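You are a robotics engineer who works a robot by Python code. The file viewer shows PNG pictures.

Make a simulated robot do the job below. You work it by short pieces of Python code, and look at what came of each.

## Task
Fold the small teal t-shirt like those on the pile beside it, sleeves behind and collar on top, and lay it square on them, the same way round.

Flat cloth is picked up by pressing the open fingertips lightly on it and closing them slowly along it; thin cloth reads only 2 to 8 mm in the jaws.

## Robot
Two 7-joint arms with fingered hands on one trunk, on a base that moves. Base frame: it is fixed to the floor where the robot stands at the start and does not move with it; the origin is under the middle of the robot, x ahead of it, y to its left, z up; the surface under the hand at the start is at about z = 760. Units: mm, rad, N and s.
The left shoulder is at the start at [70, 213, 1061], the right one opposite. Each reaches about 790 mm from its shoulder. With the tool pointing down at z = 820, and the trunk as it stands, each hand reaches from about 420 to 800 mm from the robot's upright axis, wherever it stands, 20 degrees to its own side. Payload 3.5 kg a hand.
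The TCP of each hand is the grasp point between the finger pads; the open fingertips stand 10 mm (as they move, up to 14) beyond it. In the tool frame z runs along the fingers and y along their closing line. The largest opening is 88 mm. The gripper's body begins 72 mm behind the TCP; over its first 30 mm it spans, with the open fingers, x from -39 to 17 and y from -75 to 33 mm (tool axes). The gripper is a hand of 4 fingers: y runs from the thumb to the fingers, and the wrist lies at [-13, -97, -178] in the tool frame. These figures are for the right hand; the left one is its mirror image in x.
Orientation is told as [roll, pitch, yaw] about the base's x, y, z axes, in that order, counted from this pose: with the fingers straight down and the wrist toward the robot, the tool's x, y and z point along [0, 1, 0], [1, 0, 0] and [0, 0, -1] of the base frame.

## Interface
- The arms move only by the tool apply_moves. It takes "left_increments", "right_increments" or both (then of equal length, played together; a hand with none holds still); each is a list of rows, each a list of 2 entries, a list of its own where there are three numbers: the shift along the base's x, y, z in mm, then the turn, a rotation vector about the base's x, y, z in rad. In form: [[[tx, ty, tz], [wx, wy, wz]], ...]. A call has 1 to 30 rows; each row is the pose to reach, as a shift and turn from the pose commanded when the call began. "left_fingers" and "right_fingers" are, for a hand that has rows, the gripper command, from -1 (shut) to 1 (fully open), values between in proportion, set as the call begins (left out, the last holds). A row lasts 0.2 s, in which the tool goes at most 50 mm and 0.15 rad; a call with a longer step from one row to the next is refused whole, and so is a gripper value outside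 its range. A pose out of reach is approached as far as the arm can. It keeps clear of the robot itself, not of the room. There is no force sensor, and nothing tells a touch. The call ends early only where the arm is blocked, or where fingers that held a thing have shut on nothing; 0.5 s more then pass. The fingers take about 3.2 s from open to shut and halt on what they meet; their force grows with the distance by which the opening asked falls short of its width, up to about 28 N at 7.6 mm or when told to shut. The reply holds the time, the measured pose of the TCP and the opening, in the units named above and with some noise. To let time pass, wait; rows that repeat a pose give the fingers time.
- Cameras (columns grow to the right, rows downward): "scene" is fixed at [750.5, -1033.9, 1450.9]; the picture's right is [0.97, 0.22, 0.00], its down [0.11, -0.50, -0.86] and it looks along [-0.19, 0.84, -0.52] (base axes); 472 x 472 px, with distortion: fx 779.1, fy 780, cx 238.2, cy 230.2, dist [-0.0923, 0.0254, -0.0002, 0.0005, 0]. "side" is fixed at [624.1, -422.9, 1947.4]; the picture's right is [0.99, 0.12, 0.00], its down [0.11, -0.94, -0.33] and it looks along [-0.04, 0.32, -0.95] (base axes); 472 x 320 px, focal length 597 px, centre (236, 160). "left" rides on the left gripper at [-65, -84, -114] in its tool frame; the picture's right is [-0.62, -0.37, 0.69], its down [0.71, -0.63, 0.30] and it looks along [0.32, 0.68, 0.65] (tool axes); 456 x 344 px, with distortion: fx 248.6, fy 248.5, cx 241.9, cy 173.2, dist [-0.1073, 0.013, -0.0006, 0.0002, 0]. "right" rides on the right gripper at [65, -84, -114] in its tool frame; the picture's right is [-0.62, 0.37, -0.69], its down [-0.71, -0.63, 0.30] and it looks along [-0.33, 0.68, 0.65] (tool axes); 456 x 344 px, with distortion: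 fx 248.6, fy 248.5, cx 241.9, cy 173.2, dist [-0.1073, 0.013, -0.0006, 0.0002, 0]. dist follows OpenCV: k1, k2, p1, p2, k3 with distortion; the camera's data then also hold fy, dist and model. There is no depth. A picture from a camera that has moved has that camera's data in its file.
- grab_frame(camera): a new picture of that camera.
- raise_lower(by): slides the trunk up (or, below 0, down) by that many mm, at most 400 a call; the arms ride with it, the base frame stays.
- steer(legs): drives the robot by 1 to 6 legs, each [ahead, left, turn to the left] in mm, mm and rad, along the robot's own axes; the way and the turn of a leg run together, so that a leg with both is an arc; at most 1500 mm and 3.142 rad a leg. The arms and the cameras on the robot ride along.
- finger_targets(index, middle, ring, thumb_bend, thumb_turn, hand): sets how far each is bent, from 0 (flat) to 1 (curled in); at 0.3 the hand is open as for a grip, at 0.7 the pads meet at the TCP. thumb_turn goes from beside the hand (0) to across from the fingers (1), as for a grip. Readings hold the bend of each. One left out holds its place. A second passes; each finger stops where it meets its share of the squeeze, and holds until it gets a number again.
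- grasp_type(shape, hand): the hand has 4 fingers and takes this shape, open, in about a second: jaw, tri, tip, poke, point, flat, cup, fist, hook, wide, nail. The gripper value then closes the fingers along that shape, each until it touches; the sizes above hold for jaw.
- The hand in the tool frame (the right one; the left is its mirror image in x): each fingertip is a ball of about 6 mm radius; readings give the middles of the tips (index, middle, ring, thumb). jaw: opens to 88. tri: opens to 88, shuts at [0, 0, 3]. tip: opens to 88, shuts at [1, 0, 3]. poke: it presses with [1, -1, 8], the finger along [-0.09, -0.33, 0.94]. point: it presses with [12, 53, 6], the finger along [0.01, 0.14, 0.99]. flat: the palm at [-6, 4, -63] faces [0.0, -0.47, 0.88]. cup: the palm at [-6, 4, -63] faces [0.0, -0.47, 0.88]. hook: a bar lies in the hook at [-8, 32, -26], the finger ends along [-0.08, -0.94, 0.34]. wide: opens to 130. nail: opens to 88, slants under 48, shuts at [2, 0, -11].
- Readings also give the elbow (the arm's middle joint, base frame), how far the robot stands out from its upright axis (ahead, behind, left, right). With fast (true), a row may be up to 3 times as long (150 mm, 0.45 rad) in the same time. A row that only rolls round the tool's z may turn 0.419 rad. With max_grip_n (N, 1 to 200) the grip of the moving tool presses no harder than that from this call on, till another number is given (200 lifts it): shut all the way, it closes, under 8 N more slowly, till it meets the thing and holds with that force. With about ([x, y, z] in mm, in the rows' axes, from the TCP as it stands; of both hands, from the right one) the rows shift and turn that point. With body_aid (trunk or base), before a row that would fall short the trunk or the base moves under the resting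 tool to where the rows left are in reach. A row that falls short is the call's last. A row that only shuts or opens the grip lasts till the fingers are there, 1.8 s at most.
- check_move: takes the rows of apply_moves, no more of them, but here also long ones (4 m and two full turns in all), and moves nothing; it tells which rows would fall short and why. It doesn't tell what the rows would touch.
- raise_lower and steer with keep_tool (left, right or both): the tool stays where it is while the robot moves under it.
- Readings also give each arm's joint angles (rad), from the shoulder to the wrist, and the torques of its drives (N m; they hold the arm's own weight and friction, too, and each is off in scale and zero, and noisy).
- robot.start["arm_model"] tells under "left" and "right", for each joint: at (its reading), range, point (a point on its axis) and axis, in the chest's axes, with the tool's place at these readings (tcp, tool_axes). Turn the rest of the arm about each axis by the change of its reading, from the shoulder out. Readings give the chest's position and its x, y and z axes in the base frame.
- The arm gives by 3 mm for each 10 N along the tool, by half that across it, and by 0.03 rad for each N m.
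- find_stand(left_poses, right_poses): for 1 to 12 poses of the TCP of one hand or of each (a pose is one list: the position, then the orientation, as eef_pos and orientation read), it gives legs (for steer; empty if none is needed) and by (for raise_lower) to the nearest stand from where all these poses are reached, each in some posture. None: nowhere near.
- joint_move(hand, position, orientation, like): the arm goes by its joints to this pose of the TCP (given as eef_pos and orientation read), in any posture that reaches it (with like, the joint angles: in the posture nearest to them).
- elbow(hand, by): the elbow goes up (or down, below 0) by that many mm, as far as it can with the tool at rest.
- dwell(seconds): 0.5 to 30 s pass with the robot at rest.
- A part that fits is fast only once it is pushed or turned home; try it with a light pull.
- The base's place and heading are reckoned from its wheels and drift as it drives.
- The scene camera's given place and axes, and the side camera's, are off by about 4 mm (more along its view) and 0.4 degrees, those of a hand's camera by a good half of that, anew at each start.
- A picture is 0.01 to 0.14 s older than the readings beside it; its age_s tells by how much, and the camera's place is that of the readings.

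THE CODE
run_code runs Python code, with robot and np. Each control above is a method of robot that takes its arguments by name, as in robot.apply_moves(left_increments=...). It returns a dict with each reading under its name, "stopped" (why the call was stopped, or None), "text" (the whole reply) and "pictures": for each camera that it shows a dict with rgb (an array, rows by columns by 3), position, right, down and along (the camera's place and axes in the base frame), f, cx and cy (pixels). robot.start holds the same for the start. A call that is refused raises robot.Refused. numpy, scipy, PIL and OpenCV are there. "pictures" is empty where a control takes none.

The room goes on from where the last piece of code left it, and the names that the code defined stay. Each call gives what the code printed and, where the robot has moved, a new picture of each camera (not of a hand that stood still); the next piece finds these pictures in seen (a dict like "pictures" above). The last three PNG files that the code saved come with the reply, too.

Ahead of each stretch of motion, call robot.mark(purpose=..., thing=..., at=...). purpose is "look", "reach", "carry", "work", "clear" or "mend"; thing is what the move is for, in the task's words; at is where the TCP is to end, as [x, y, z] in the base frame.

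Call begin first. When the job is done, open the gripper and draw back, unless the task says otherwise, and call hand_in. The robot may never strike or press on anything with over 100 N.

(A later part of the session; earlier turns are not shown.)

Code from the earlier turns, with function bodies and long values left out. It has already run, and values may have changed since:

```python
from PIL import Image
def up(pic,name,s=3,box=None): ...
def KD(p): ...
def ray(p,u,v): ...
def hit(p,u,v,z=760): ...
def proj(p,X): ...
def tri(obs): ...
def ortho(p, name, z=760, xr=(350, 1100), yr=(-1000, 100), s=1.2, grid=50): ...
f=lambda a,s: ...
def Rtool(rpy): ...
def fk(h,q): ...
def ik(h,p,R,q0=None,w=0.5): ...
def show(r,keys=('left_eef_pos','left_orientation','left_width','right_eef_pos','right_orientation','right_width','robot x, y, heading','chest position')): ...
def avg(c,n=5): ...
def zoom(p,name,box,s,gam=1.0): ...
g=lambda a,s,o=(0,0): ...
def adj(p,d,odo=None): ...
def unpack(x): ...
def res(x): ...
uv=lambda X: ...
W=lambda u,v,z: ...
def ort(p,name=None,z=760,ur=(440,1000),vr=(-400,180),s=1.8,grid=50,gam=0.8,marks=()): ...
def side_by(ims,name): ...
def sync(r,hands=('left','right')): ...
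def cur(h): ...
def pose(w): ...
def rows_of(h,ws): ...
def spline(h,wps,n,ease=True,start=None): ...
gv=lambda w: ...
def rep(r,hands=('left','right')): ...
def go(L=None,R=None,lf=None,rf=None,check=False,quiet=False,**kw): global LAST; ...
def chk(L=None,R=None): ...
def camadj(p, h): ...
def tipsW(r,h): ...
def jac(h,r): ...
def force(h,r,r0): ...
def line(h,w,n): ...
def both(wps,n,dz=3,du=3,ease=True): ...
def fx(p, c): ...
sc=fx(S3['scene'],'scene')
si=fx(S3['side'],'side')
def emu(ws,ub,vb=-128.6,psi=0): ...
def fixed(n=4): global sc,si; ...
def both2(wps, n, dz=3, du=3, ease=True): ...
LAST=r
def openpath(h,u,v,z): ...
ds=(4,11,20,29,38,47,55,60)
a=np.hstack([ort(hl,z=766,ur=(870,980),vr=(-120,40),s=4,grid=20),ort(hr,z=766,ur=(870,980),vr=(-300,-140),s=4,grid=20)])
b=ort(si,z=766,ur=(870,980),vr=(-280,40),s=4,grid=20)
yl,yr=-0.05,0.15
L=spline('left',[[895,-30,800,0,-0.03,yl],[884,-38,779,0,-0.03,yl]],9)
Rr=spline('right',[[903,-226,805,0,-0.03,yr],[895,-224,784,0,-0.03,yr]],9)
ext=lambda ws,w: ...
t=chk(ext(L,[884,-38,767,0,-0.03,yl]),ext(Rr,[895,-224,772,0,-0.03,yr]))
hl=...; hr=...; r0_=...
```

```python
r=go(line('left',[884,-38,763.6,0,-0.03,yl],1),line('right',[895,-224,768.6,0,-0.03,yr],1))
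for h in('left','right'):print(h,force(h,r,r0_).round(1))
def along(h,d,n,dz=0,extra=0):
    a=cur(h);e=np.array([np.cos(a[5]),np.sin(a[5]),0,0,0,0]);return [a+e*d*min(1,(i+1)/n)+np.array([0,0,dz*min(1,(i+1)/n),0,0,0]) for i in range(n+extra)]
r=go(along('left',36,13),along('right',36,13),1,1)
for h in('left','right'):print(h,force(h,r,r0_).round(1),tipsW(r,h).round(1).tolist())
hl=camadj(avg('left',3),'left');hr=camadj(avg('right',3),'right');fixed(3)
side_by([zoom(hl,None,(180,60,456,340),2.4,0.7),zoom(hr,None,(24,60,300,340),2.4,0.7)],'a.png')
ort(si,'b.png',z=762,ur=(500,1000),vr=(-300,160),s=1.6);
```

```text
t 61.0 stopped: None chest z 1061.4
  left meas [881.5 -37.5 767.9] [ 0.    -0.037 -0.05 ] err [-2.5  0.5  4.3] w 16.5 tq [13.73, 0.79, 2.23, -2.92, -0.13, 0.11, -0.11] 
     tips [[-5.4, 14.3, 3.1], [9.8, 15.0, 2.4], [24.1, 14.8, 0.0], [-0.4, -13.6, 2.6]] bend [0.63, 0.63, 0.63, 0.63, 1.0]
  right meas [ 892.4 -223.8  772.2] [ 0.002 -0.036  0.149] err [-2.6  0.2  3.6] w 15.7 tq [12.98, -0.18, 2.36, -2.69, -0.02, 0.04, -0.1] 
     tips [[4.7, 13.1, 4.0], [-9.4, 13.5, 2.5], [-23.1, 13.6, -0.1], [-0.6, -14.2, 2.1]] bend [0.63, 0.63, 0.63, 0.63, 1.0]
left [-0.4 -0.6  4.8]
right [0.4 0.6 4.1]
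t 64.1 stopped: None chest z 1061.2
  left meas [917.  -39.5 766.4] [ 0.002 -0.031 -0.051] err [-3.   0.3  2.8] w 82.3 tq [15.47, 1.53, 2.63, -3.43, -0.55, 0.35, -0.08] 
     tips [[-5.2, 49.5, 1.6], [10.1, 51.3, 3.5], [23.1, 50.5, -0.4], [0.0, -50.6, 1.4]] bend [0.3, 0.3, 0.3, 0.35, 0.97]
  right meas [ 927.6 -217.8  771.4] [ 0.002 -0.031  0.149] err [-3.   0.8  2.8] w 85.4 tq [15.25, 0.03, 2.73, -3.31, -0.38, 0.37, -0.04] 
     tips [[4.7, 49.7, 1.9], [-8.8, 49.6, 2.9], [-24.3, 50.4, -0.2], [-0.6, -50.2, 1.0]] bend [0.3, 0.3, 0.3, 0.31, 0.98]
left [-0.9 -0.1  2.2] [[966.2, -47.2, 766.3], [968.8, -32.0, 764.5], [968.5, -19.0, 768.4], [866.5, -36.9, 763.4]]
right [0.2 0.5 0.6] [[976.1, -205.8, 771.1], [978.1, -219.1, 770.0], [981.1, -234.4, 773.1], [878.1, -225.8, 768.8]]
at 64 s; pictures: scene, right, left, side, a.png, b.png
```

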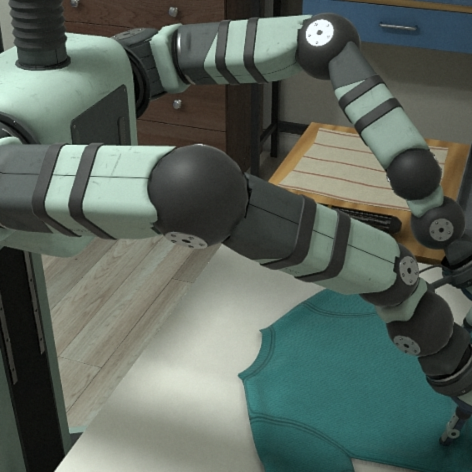

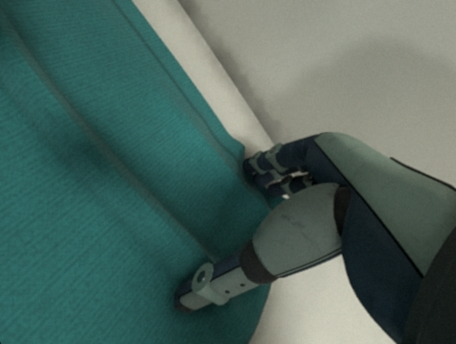

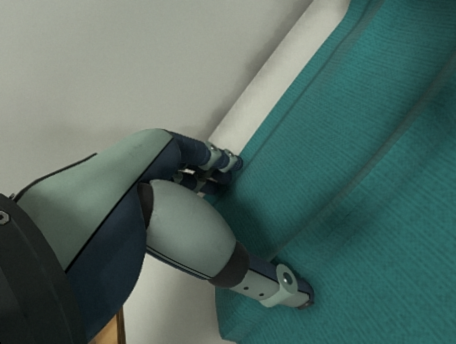

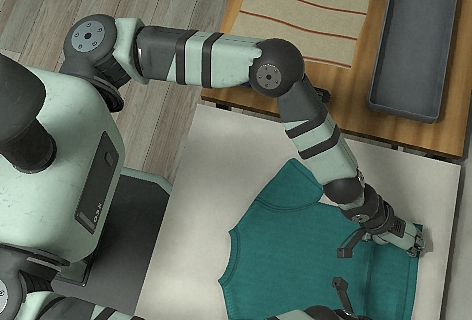

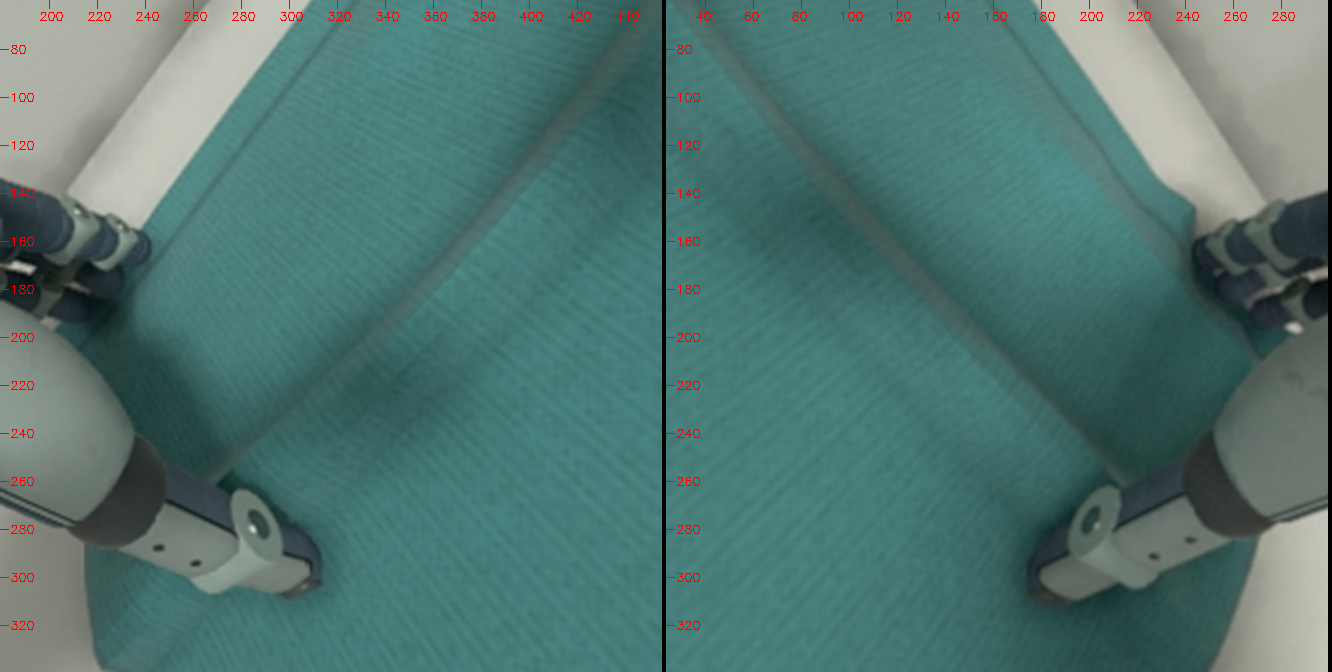

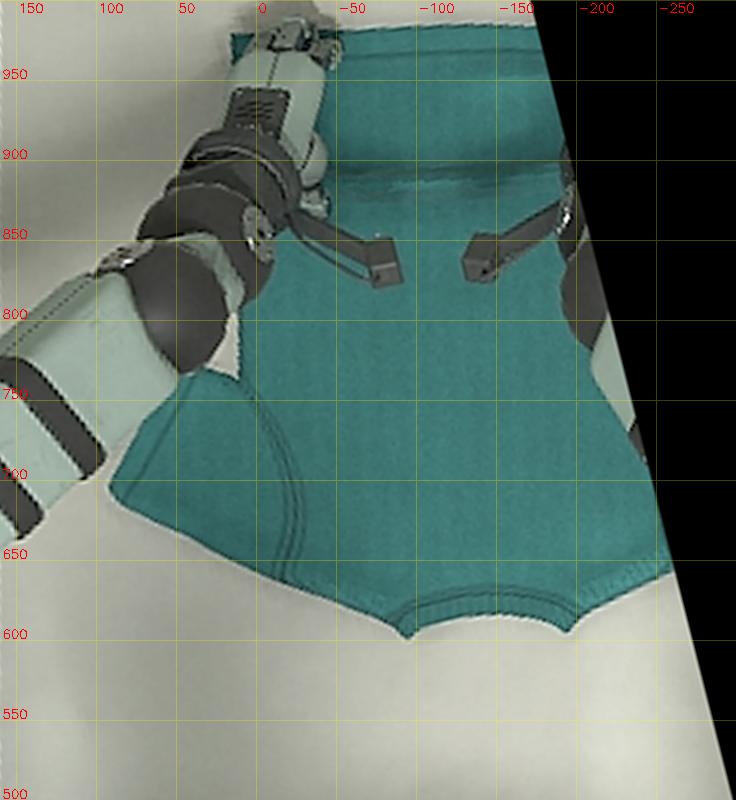

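```python
def slide(h,du,dv,ss,dp=-0.1,dz=-0.7):
    a=cur(h);o=[]
    for i,s_ in enumerate(ss):
        k=min(1,(i+1)/2);o.append(a+np.array([du*s_,dv*s_,k*(-dp*50+dz),0,k*dp,0]))
    return o
ss=[0,0.02,0.08,0.18,0.3,0.42,0.5]
r=go(slide('left',-103,15,ss),slide('right',-108,15,ss))
fixed(3);hl=camadj(avg('left',2),'left');hr=camadj(avg('right',2),'right')
side_by([ort(si,z=762,ur=(500,1000),vr=(-300,160),s=1.45),ort(sc,z=762,ur=(500,1000),vr=(-400,60),s=1.45)],'a.png')
```

```text
t 66.0 stopped: None chest z 1061.1
  left meas [867.6 -31.8 771.6] [-0.001 -0.131 -0.049] err [-0.8  0.5  3.7] w 77.8 tq [12.98, 0.3, 2.61, -1.77, -0.11, -0.15, -0.04] 
     tips [[-5.2, 49.5, 1.6], [10.1, 51.3, 3.5], [23.1, 50.5, -0.4], [-1.0, -44.4, 1.6]] bend [0.3, 0.3, 0.3, 0.38, 0.97]
  right meas [ 874.3 -211.7  775.3] [ 0.002 -0.127  0.151] err [-2.3 -0.6  2.4] w 81.2 tq [13.85, -0.54, 3.52, -1.68, -0.14, 0.01, 0.0] 
     tips [[4.7, 49.7, 1.9], [-8.8, 49.6, 2.9], [-24.3, 50.4, -0.2], [1.0, -51.3, 1.8]] bend [0.3, 0.3, 0.3, 0.34, 0.97]
at 66 s; pictures: scene, right, left, side, a.png
```

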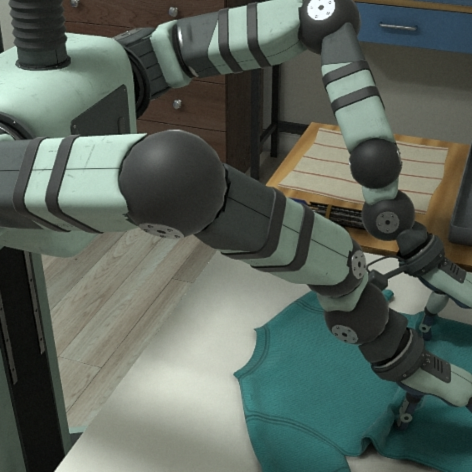

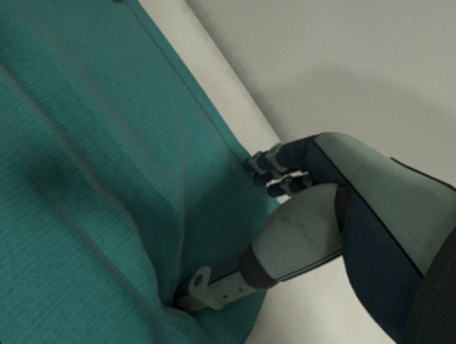

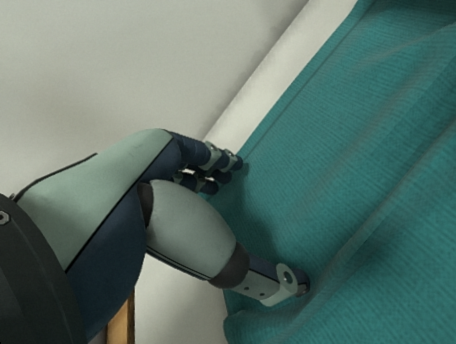

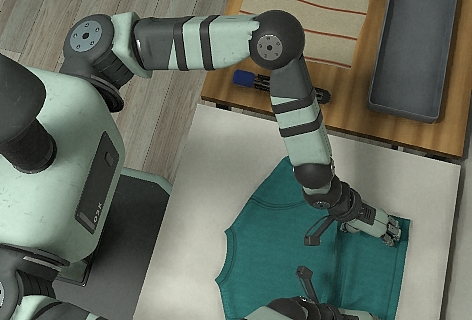

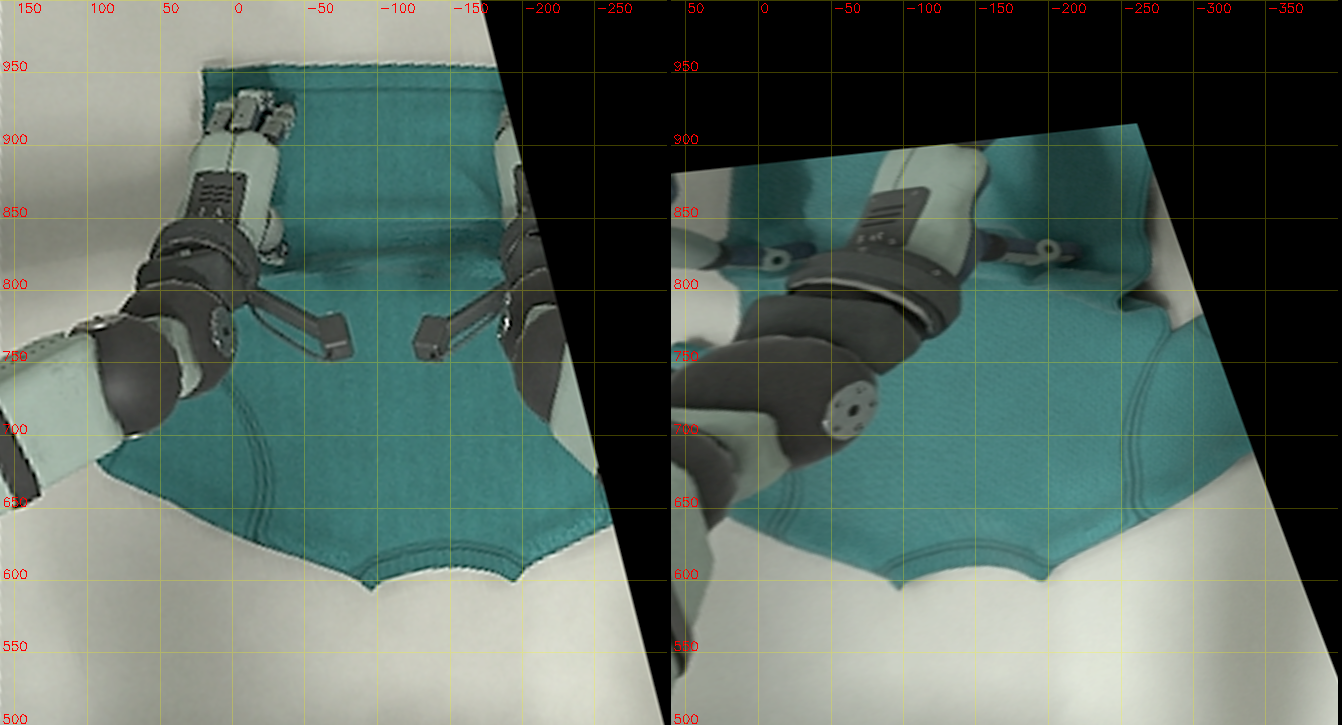

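```python
vs=-143
L=spline('left',[[866,-31,795,0,-0.1,-0.1],[830,-30,825,0,-0.05,-0.35],[730,vs+108,815,0,0,-1.0],[680,vs+105,778,0,-0.01,-1.15]],14)
Rr=spline('right',[[874,-212,799,0,-0.1,0.2],[836,-222,829,0,-0.05,0.42],[738,vs-106,819,0,0,1.08],[688,vs-105,782,0,-0.01,1.25]],14)
t=chk(list(L)+[[680,vs+105,765,0,0,-1.15],[585,vs+125,765,0,0,-1.2]],list(Rr)+[[688,vs-105,769,0,0,1.25],[585,vs-85,769,0,0,1.2]]);print(t)
if 'every row' in t:
    robot.mark(purpose='mend',thing='teal t-shirt (pull it straight)',at=W(585,vs+125,766).round().tolist())
    r0_=go(L,Rr)
    r=go(line('left',[680,vs+105,764.5,0,-0.01,-1.15],3),line('right',[688,vs-105,768.5,0,-0.01,1.25],3))
    for h in('left','right'):print(h,force(h,r,r0_).round(1),tipsW(r,h).round(1).tolist())
```

```text
every row is in reach
t 71.5 stopped: None chest z 1060.6
  left meas [677.8 -37.3 779.2] [-0.    -0.012 -1.153] err [-2.2  0.7  1.2] w 87.9 tq [11.86, -1.52, 3.89, -1.66, -1.08, 0.16, 0.06] 
     tips [[-5.2, 49.5, 1.6], [10.1, 51.3, 3.5], [23.1, 50.5, -0.4], [-0.4, -51.1, 0.6]] bend [0.3, 0.3, 0.3, 0.29, 0.97]
  right meas [ 685.6 -247.9  783.3] [-0.002 -0.014  1.253] err [-2.4  0.1  1.3] w 86.5 tq [11.64, -2.63, 4.14, -0.97, -0.84, 0.01, 0.03] 
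     tips [[4.7, 49.7, 1.9], [-8.8, 49.6, 2.9], [-22.6, 50.3, -0.1], [-0.4, -50.4, 1.2]] bend [0.3, 0.3, 0.3, 0.3, 0.97]
t 72.5 stopped: None chest z 1060.6
  left meas [677.9 -37.3 766.9] [ 0.002 -0.014 -1.152] err [-2.1  0.7  2.4] w 87.9 tq [11.2, -0.92, 2.96, -1.18, -0.57, 0.08, -0.04] 
     tips [[-5.2, 49.5, 1.6], [10.1, 51.3, 3.5], [23.1, 50.5, -0.4], [-0.4, -51.1, 0.6]] bend [0.3, 0.29, 0.3, 0.29, 0.97]
  right meas [ 685.9 -248.4  770.6] [-0.003 -0.014  1.251] err [-2.1 -0.4  2.1] w 86.5 tq [10.89, -1.67, 3.79, -1.37, -0.8, -0.14, -0.02] 
     tips [[4.7, 49.7, 1.9], [-8.8, 49.6, 2.9], [-22.6, 50.3, -0.1], [-0.4, -50.4, 1.2]] bend [0.3, 0.3, 0.3, 0.3, 0.97]
left [ 1.1 -1.8  0.5] [[693.3, -84.7, 766.0], [708.0, -80.1, 764.1], [719.5, -74.0, 768.1], [656.8, 9.2, 765.6]]
right [0.2 0.3 0.3] [[697.0, -199.7, 769.4], [709.8, -204.0, 768.4], [723.1, -207.8, 771.5], [670.4, -296.3, 768.7]]
at 72 s; pictures: scene, right, left, side
```

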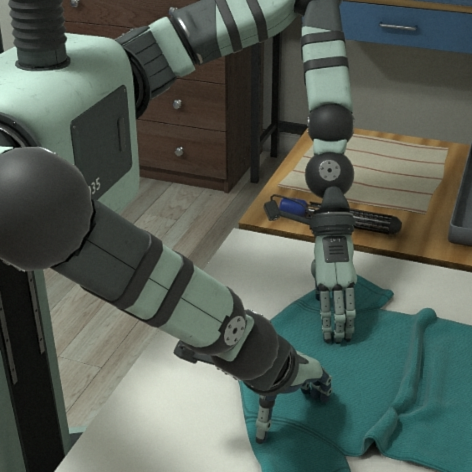

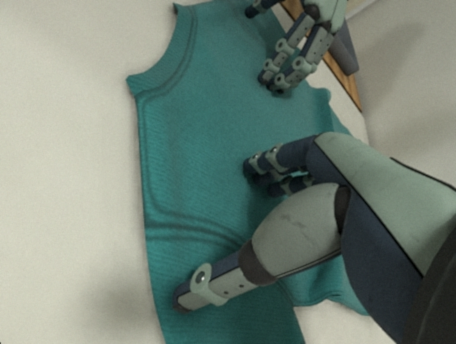

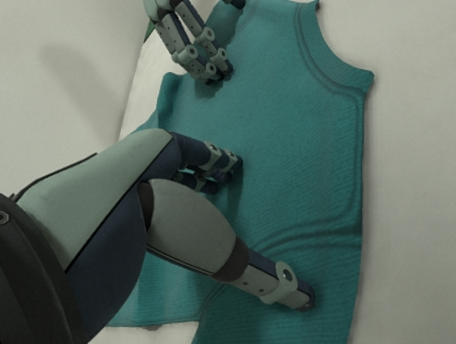

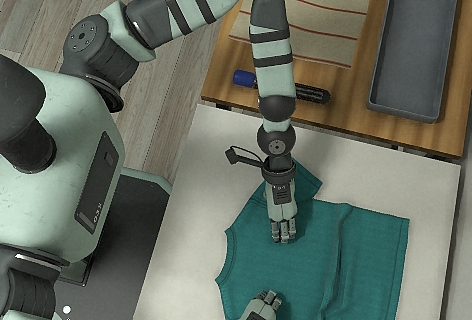

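```python
L=[cur('left')+[0,0,-1,0,0,0]];Rr=[cur('right')+[0,0,-1.2,0,0,0]]
L+=list(spline('left',[L[0]+[-92,14,0,0,0,-0.055]],7,start=L[0]));Rr+=list(spline('right',[Rr[0]+[-103.5,14,0,0,0,-0.055]],7,start=Rr[0]))
r=go(L,Rr)
fixed(3)
side_by([ort(si,z=762,ur=(460,960),vr=(-300,160),s=1.45),ort(sc,z=762,ur=(460,960),vr=(-400,60),s=1.45)],'a.png');zoom(sc,'b.png',(250,260,472,472),4,0.7);
```

```text
t 74.6 stopped: None chest z 1061.7
  left meas [587.2 -24.4 768.1] [ 0.007 -0.016 -1.2  ] err [-0.8 -0.4  4.6] w 79.5 tq [8.63, -2.22, 1.19, 0.57, 0.18, -0.31, 0.07] 
     tips [[-5.2, 49.5, 1.6], [9.2, 50.3, 3.1], [23.1, 50.5, -0.4], [-0.4, -46.3, 0.7]] bend [0.3, 0.3, 0.3, 0.38, 0.98]
  right meas [ 581.7 -233.9  769.9] [-0.001 -0.016  1.193] err [-2.8  0.1  2.6] w 79.8 tq [8.29, -2.21, 2.62, 0.76, -0.61, -0.11, -0.04] 
     tips [[4.7, 49.7, 1.9], [-8.8, 49.6, 2.9], [-22.6, 50.3, -0.1], [-0.4, -50.4, 1.2]] bend [0.3, 0.3, 0.3, 0.37, 0.98]
at 75 s; pictures: scene, right, left, side, a.png, b.png
```

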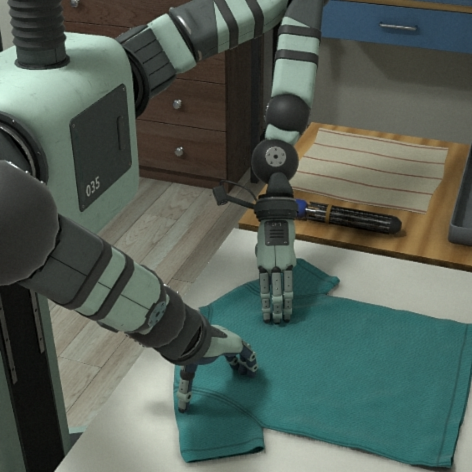

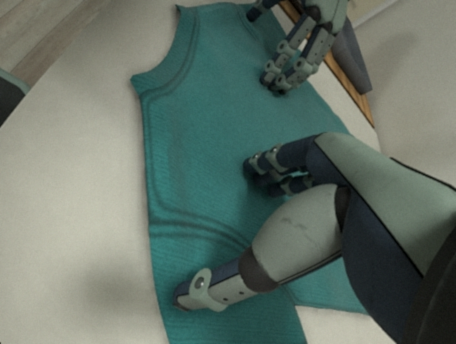

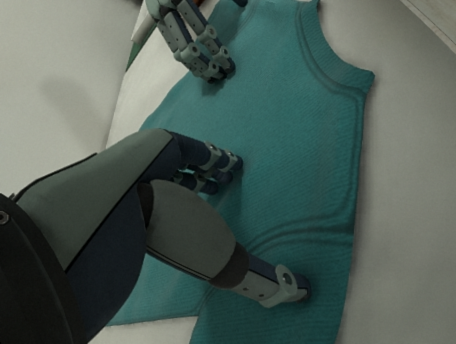

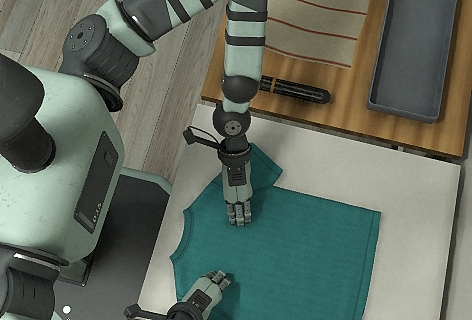

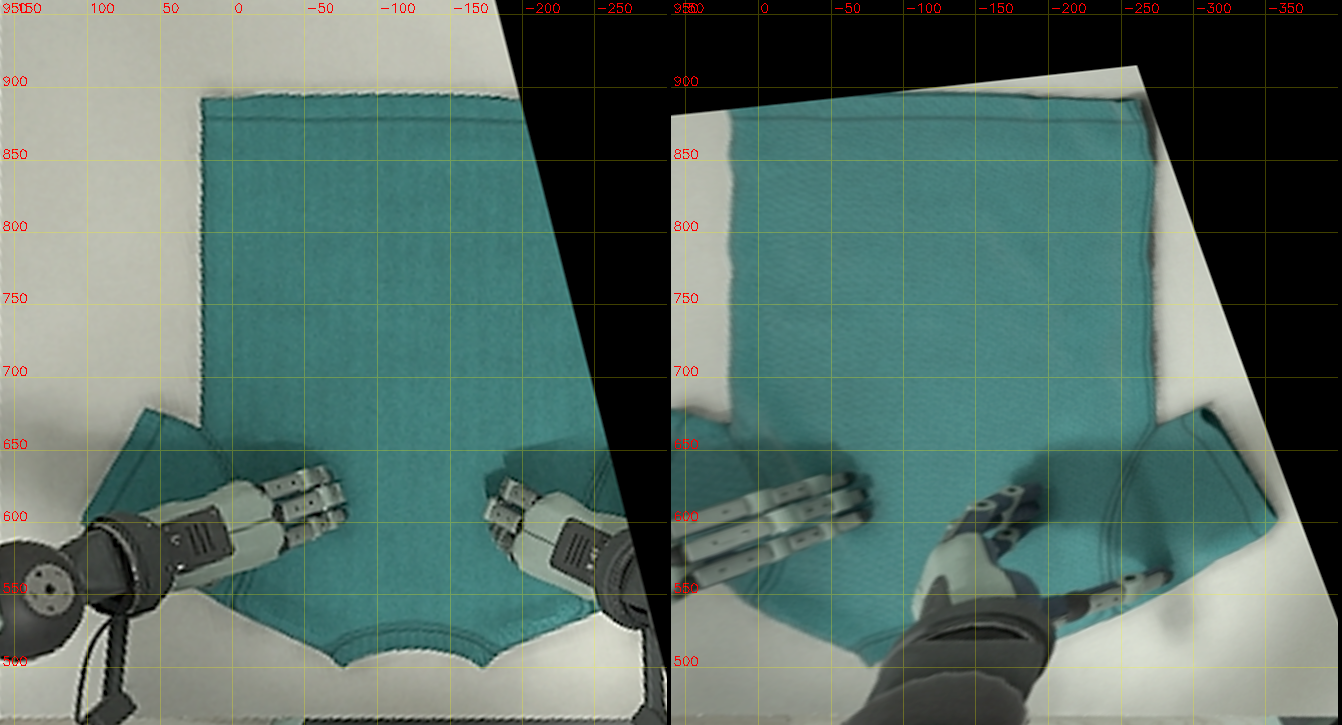

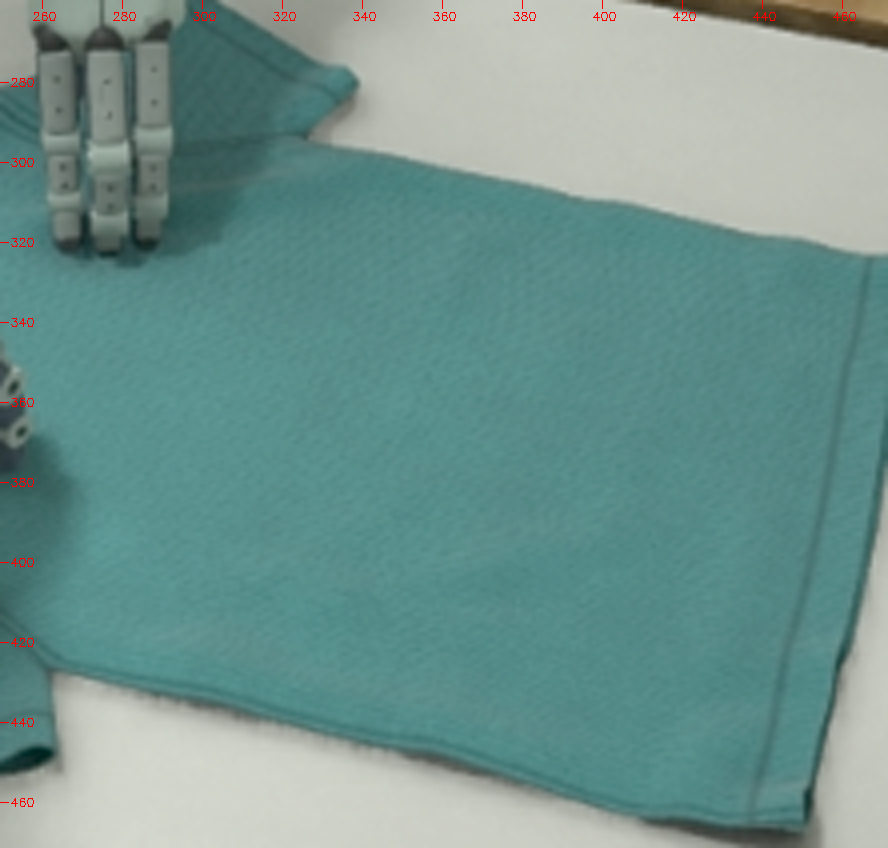

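```python
VC=-126
def dirv(y):return np.array([np.cos(y),np.sin(y)])
ys,yh=-1.42,0.95
gs=np.array([599,112])+np.array([0.27,-0.96])*28+[-3,1]
gh=np.array([893,22])-dirv(0.8)*27+[0,-1]
print(gs,gh)
a=cur('left');b=cur('right')
L=spline('left',[a+[0,2,25,0,0,0],[598,45,810,0,0,-1.33],[gs[0],gs[1],785,0,0,ys]],16)
Rr=spline('right',[b+[6,0,28,0,0,0],[720,-150,830,0,0,1.05],[850,-25,815,0,0,yh],[gh[0],gh[1],789,0,0,yh]],16)
foldL=[[gs[0],gs[1],765,0,0,ys],[gs[0],VC+160,845,0,0,-1.5],[gs[0],VC+76,872,0,0,-1.55],[gs[0],VC+10,840,0,0.1,-1.6],[gs[0],VC-20,780,0,0.2,-1.65],[gs[0],VC-70,780,0,0.1,-1.65]]
foldR=[[gh[0],gh[1],769,0,0,yh],[866,VC+108,800,0,0,1.05],[864,VC+80,812,0,0,1.2],[864,VC+60,800,0,-0.1,1.35],[864,VC+52,783,0,-0.15,1.45],[864,VC,783,0,-0.05,1.45]]
print(chk(list(L)+foldL,list(Rr)+foldR))
```

```text
[603.56  86.12] [874.189   1.631]
every row is in reach
at 77 s; pictures: scene, side
```

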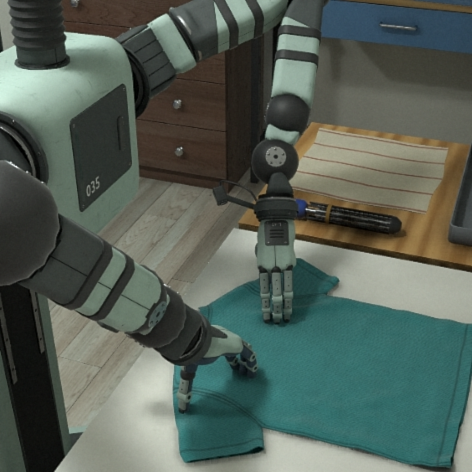

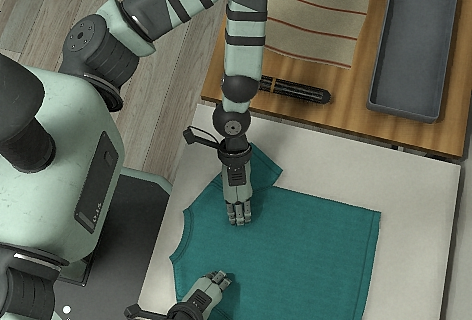

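```python
a1=a+[0,0,14,0,0,0];b1=b+[0,0,14,0,0,0]
L=[a1]+list(spline('left',[[592,5,802,0,0,-1.25],[598,50,808,0,0,-1.33],[gs[0],gs[1],785,0,0,ys]],14,start=a1))
Rr=[b1]+list(spline('right',[[610,-222,808,0,0,1.18],[720,-150,830,0,0,1.05],[850,-25,815,0,0,yh],[gh[0],gh[1],789,0,0,yh]],14,start=b1))
t=chk(L,Rr);print(t)
def look(hs=('left','right'),n=2):
    global hl,hr
    if 'left' in hs: hl=camadj(avg('left',n),'left')
    if 'right' in hs: hr=camadj(avg('right',n),'right')
def near(h,z=761,rad=70,s=4.5):
    T=tipsW(LAST,h);c=cur(h);u0=round(c[0]/10)*10;v0=round(c[1]/10)*10
    return ort(hl if h=='left' else hr,z=z,ur=(u0-rad,u0+rad),vr=(v0-rad,v0+rad),s=s,grid=20,marks=T[:,:2])
if 'every row' in t:
    robot.mark(purpose='reach',thing='left sleeve and hem corner of the teal t-shirt',at=W(gs[0],gs[1],766).round().tolist())
    r0_=r=go(L,Rr,gv(27),gv(27))
    look();side_by([near('left'),near('right')],'a.png')
    for h in('left','right'):print(tipsW(r,h).round(1).tolist())
```

```text
every row is in reach
t 83.1 stopped: None chest z 1060.7
  left meas [601.5  87.2 786.4] [ 0.    -0.007 -1.418] err [-2.1  1.1  1.4] w 27.2 tq [8.54, -6.4, 3.94, -0.63, -0.95, -0.12, 0.01] 
     tips [[-5.3, 18.6, 3.0], [8.5, 19.1, 3.3], [22.7, 20.8, 0.3], [-0.2, -19.6, 1.5]] bend [0.58, 0.58, 0.58, 0.57, 1.0]
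  right meas [872.    1.3 789.7] [0.    0.    0.947] err [-2.2 -0.3  0.7] w 28.0 tq [15.61, 1.56, 2.61, -4.26, -0.71, 0.23, -0.04] 
     tips [[5.5, 19.1, 3.3], [-9.7, 19.5, 2.8], [-22.7, 19.6, 1.2], [0.0, -20.1, 1.9]] bend [0.58, 0.58, 0.57, 0.57, 1.0]
[[599.0, 68.0, 783.5], [612.8, 69.6, 783.2], [627.1, 70.1, 786.2], [598.3, 106.6, 784.8]]
[[878.7, 20.0, 786.4], [891.3, 11.4, 786.9], [901.9, 3.9, 788.5], [860.3, -15.0, 787.8]]
at 83 s; pictures: scene, right, left, side, a.png
```

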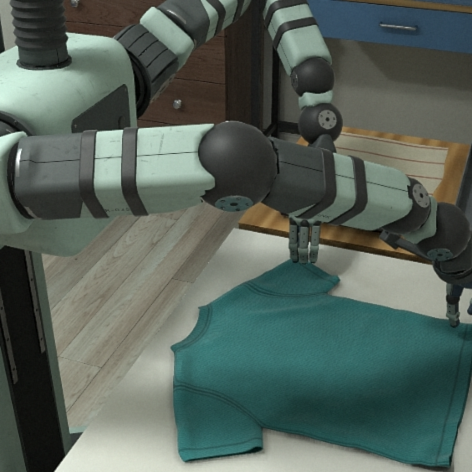

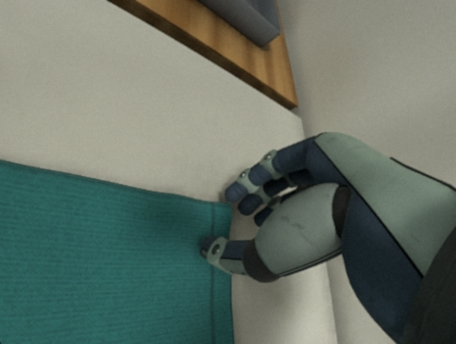

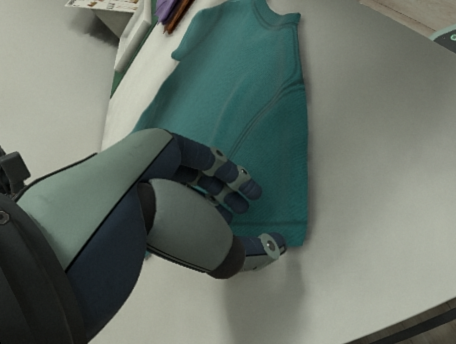

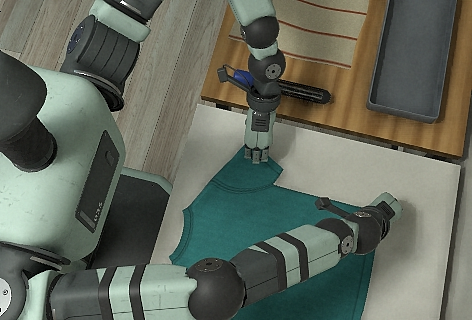

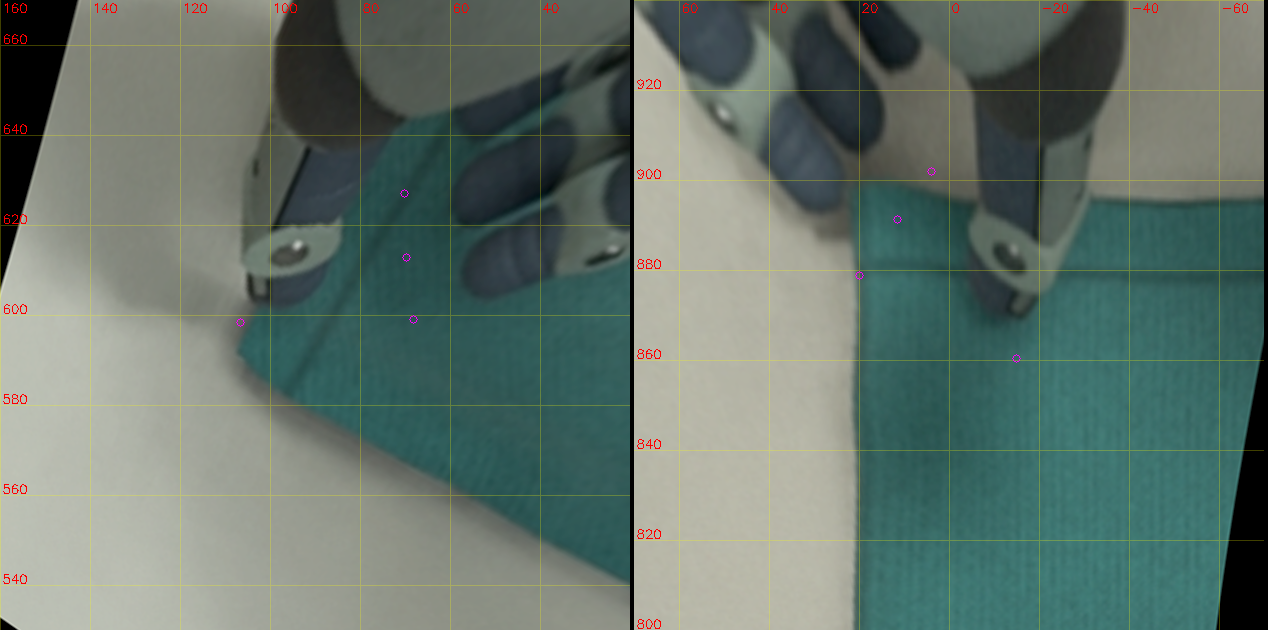

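```python
gs=gs+[-6.5,-4];gh=gh+[5.5,1]
r=go(spline('left',[[gs[0],gs[1],775,0,0,ys],[gs[0],gs[1],764,0,0,ys]],5),spline('right',[[gh[0],gh[1],779,0,0,yh],[gh[0],gh[1],768,0,0,yh]],5),gv(24),gv(24))
for h in('left','right'):print(h,force(h,r,r0_).round(1),tipsW(r,h).round(1).tolist())
look();side_by([near('left'),near('right')],'a.png')
```

```text
t 84.6 stopped: None chest z 1060.9
  left meas [594.8  82.5 768.6] [ 0.002 -0.012 -1.418] err [-2.2  0.4  4.6] w 24.6 tq [6.6, -5.19, 1.79, -0.85, -0.08, 0.17, -0.05] 
     tips [[-4.8, 16.0, 3.3], [8.2, 17.6, 2.9], [23.1, 18.7, -0.6], [0.1, -19.3, 1.8]] bend [0.61, 0.6, 0.59, 0.58, 1.0]
  right meas [878.    3.3 771.8] [-0.    -0.002  0.949] err [-1.7  0.7  3.8] w 24.9 tq [13.7, 0.71, 1.19, -3.63, -0.16, 0.12, -0.11] 
     tips [[5.0, 18.1, 2.9], [-9.1, 18.3, 3.0], [-22.9, 18.4, 0.7], [0.2, -18.4, 2.0]] bend [0.6, 0.59, 0.59, 0.59, 1.0]
left [0.2 0.8 8.4] [[592.5, 65.9, 765.5], [605.6, 66.3, 765.9], [620.5, 67.5, 769.5], [592.0, 101.6, 766.6]]
right [-0.8  0.1  4.5] [[884.5, 20.9, 768.9], [896.1, 12.9, 768.8], [907.3, 4.9, 771.1], [867.1, -11.5, 769.8]]
at 85 s; pictures: scene, right, left, side, a.png
```

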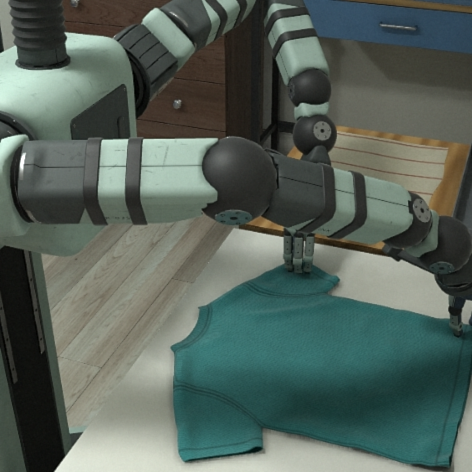

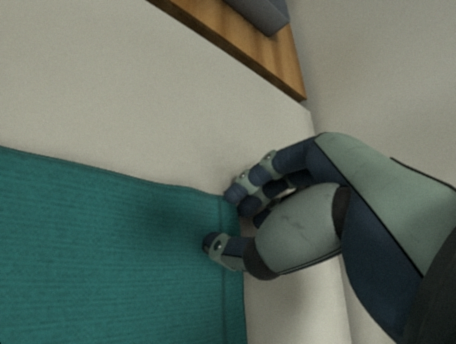

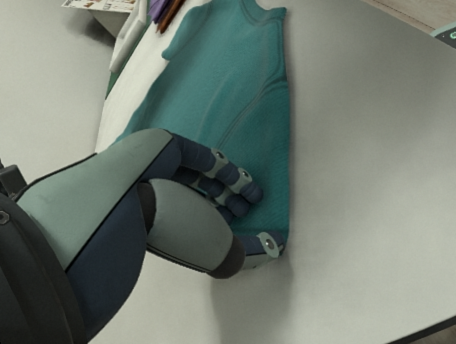

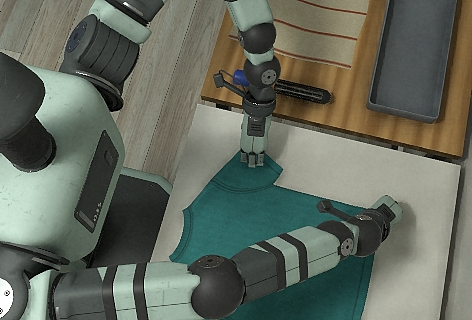

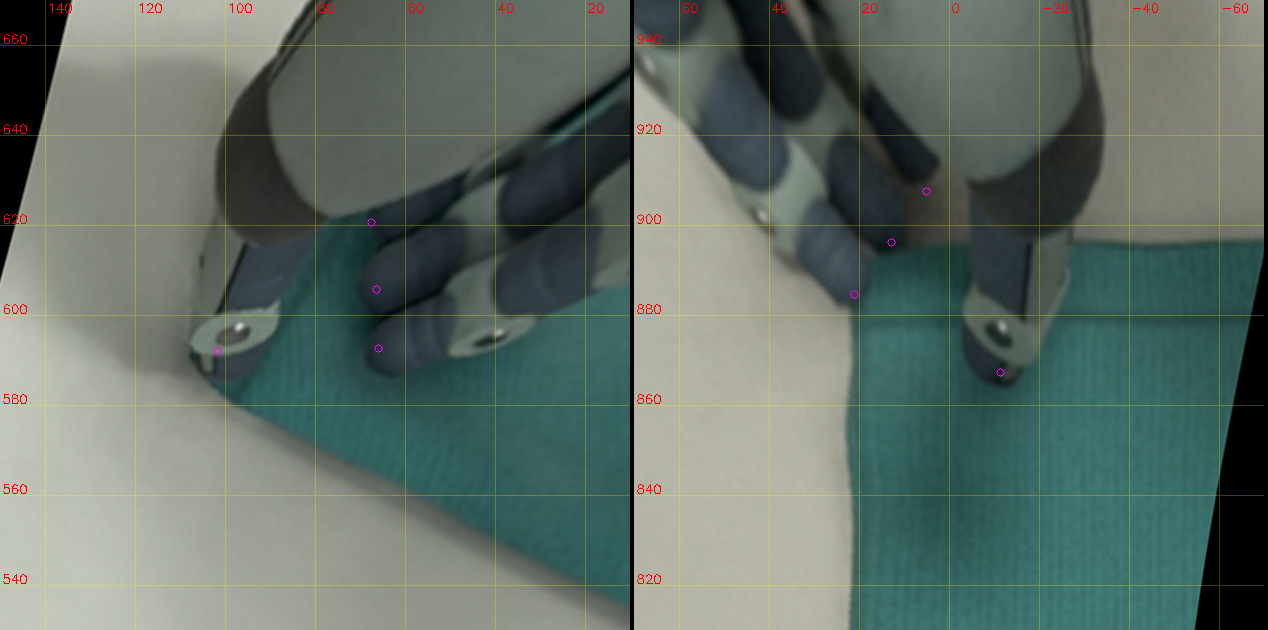

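```python
r=go(along('left',10,4,dz=0.5,extra=2),along('right',-5,4,extra=2),-1,-1)
look();fixed(2)
side_by([zoom(hl,None,(180,120,360,300),3.5,0.7),zoom(hr,None,(130,120,310,300),3.5,0.7)],'a.png')
ort(si,'b.png',z=762,ur=(460,960),vr=(-300,160),s=1.6);
```

```text
t 86.3 stopped: None chest z 1060.7
  left meas [596.   72.5 769.6] [ 0.004 -0.007 -1.418] err [-2.5  0.2  5.1] w 0.0 tq [6.36, -5.73, 1.99, -0.77, -0.18, 0.28, -0.09] 
     tips [[-5.8, 2.3, 2.9], [8.6, -1.4, 4.0], [23.3, -1.1, 0.9], [0.9, -3.6, 4.0]] bend [0.7, 0.72, 0.72, 0.7, 1.0]
  right meas [874.8  -1.1 772.4] [-0.002 -0.003  0.949] err [-2.   0.4  4.4] w 0.0 tq [13.09, 0.58, 1.49, -3.19, -0.11, 0.01, -0.06] 
     tips [[5.3, 1.2, 3.1], [-9.0, -0.3, 3.8], [-23.2, -1.6, 0.6], [0.3, -7.1, 3.4]] bend [0.7, 0.71, 0.72, 0.7, 1.0]
at 86 s; pictures: scene, right, left, side, a.png, b.png
```

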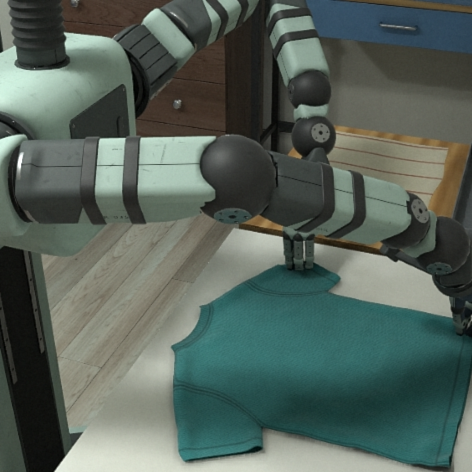

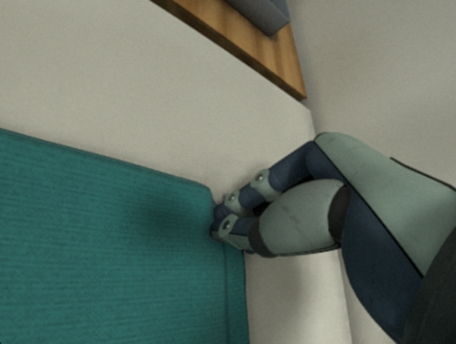

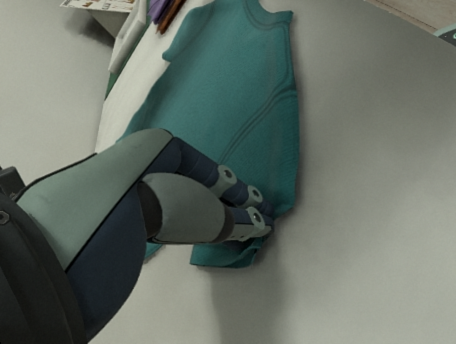

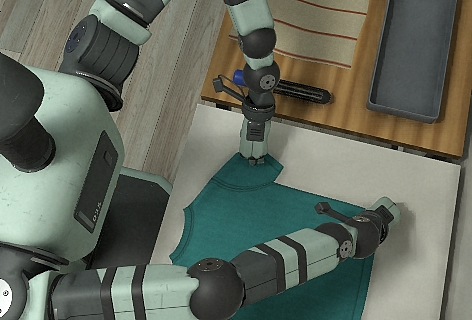

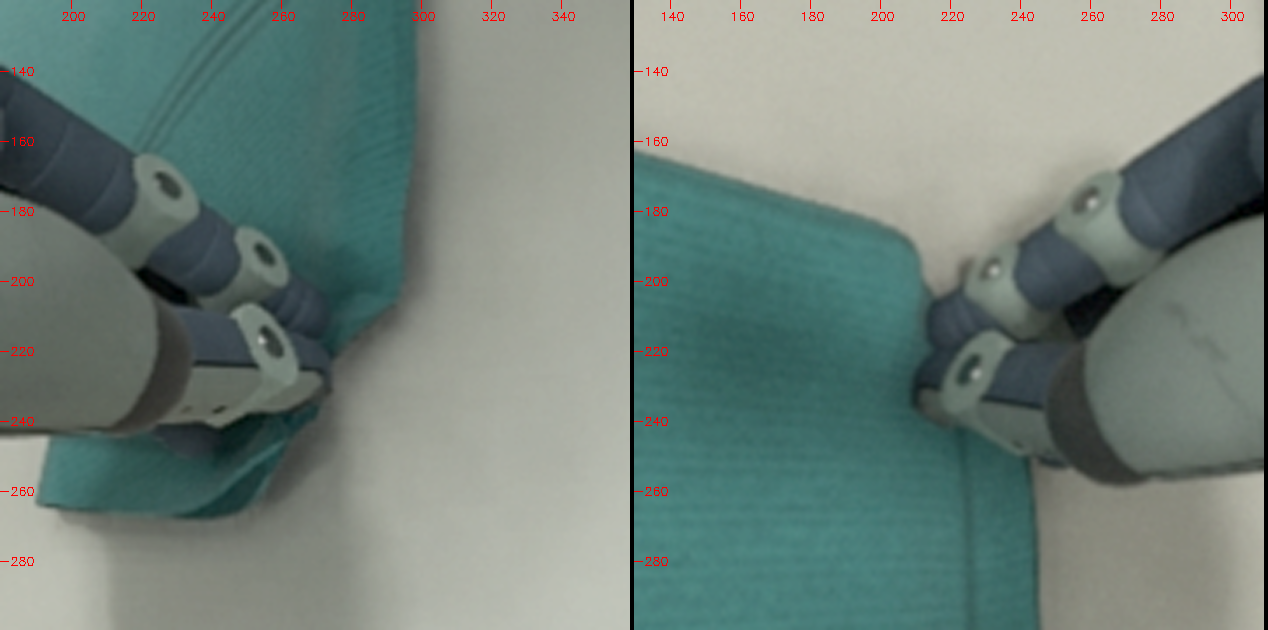

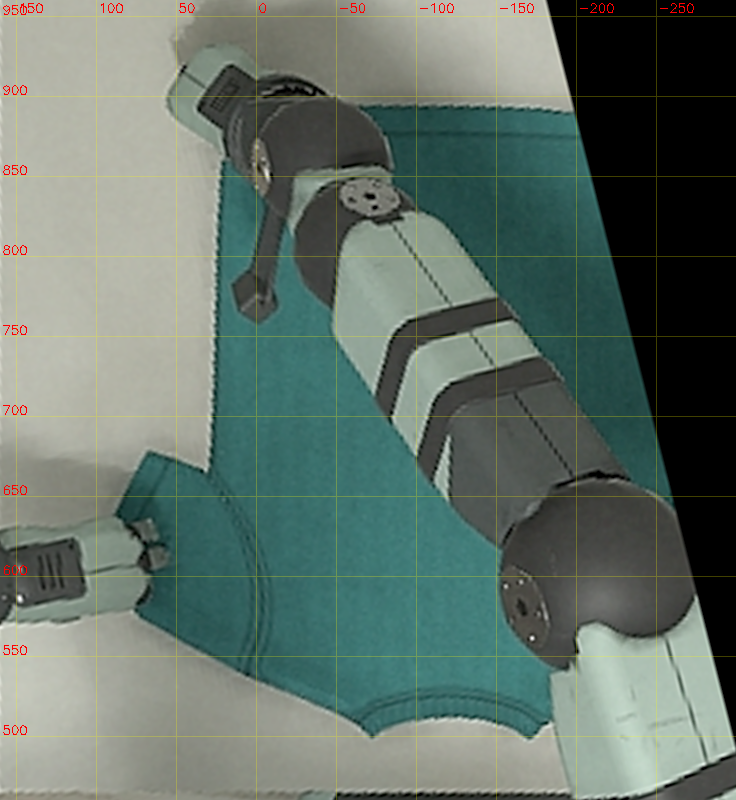

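```python
robot.mark(purpose='work',thing='left side of the teal t-shirt (fold it in)',at=W(600,VC-15,780).round().tolist())
a=cur('left');b=cur('right')
r=go(spline('left',[a+[0,-5,32,0,0,0]],3),spline('right',[b+[-2,-3,22,0,0,0]],3))
look();fixed(2)
side_by([zoom(hl,None,(180,120,400,340),3,0.7),zoom(hr,None,(100,120,320,340),3,0.7)],'a.png');zoom(sc,'b.png',(240,220,472,380),5,0.7);
```

```text
t 88.2 stopped: None chest z 1060.6
  left meas [597.2  67.2 797.3] [ 0.    -0.007 -1.418] err [-1.4 -0.1  0.8] w 0.0 tq [8.87, -5.43, 3.52, -0.69, -0.99, -0.05, 0.0] 
     tips [[-7.9, 0.9, 1.9], [8.5, -1.2, 1.8], [23.2, 3.6, 1.2], [0.6, 1.8, -1.1]] bend [0.7, 0.72, 0.71, 0.74, 1.0]
  right meas [872.9  -4.5 790.9] [0.    0.    0.949] err [-1.9 -0.   0.9] w 0.0 tq [15.87, 1.37, 2.72, -4.35, -0.67, 0.24, -0.02] 
     tips [[6.9, 1.5, 2.9], [-10.0, -0.1, 3.2], [-21.6, 1.6, 0.0], [-0.9, 1.9, 0.4]] bend [0.7, 0.72, 0.71, 0.71, 1.0]
at 88 s; pictures: scene, right, left, side, a.png, b.png
```

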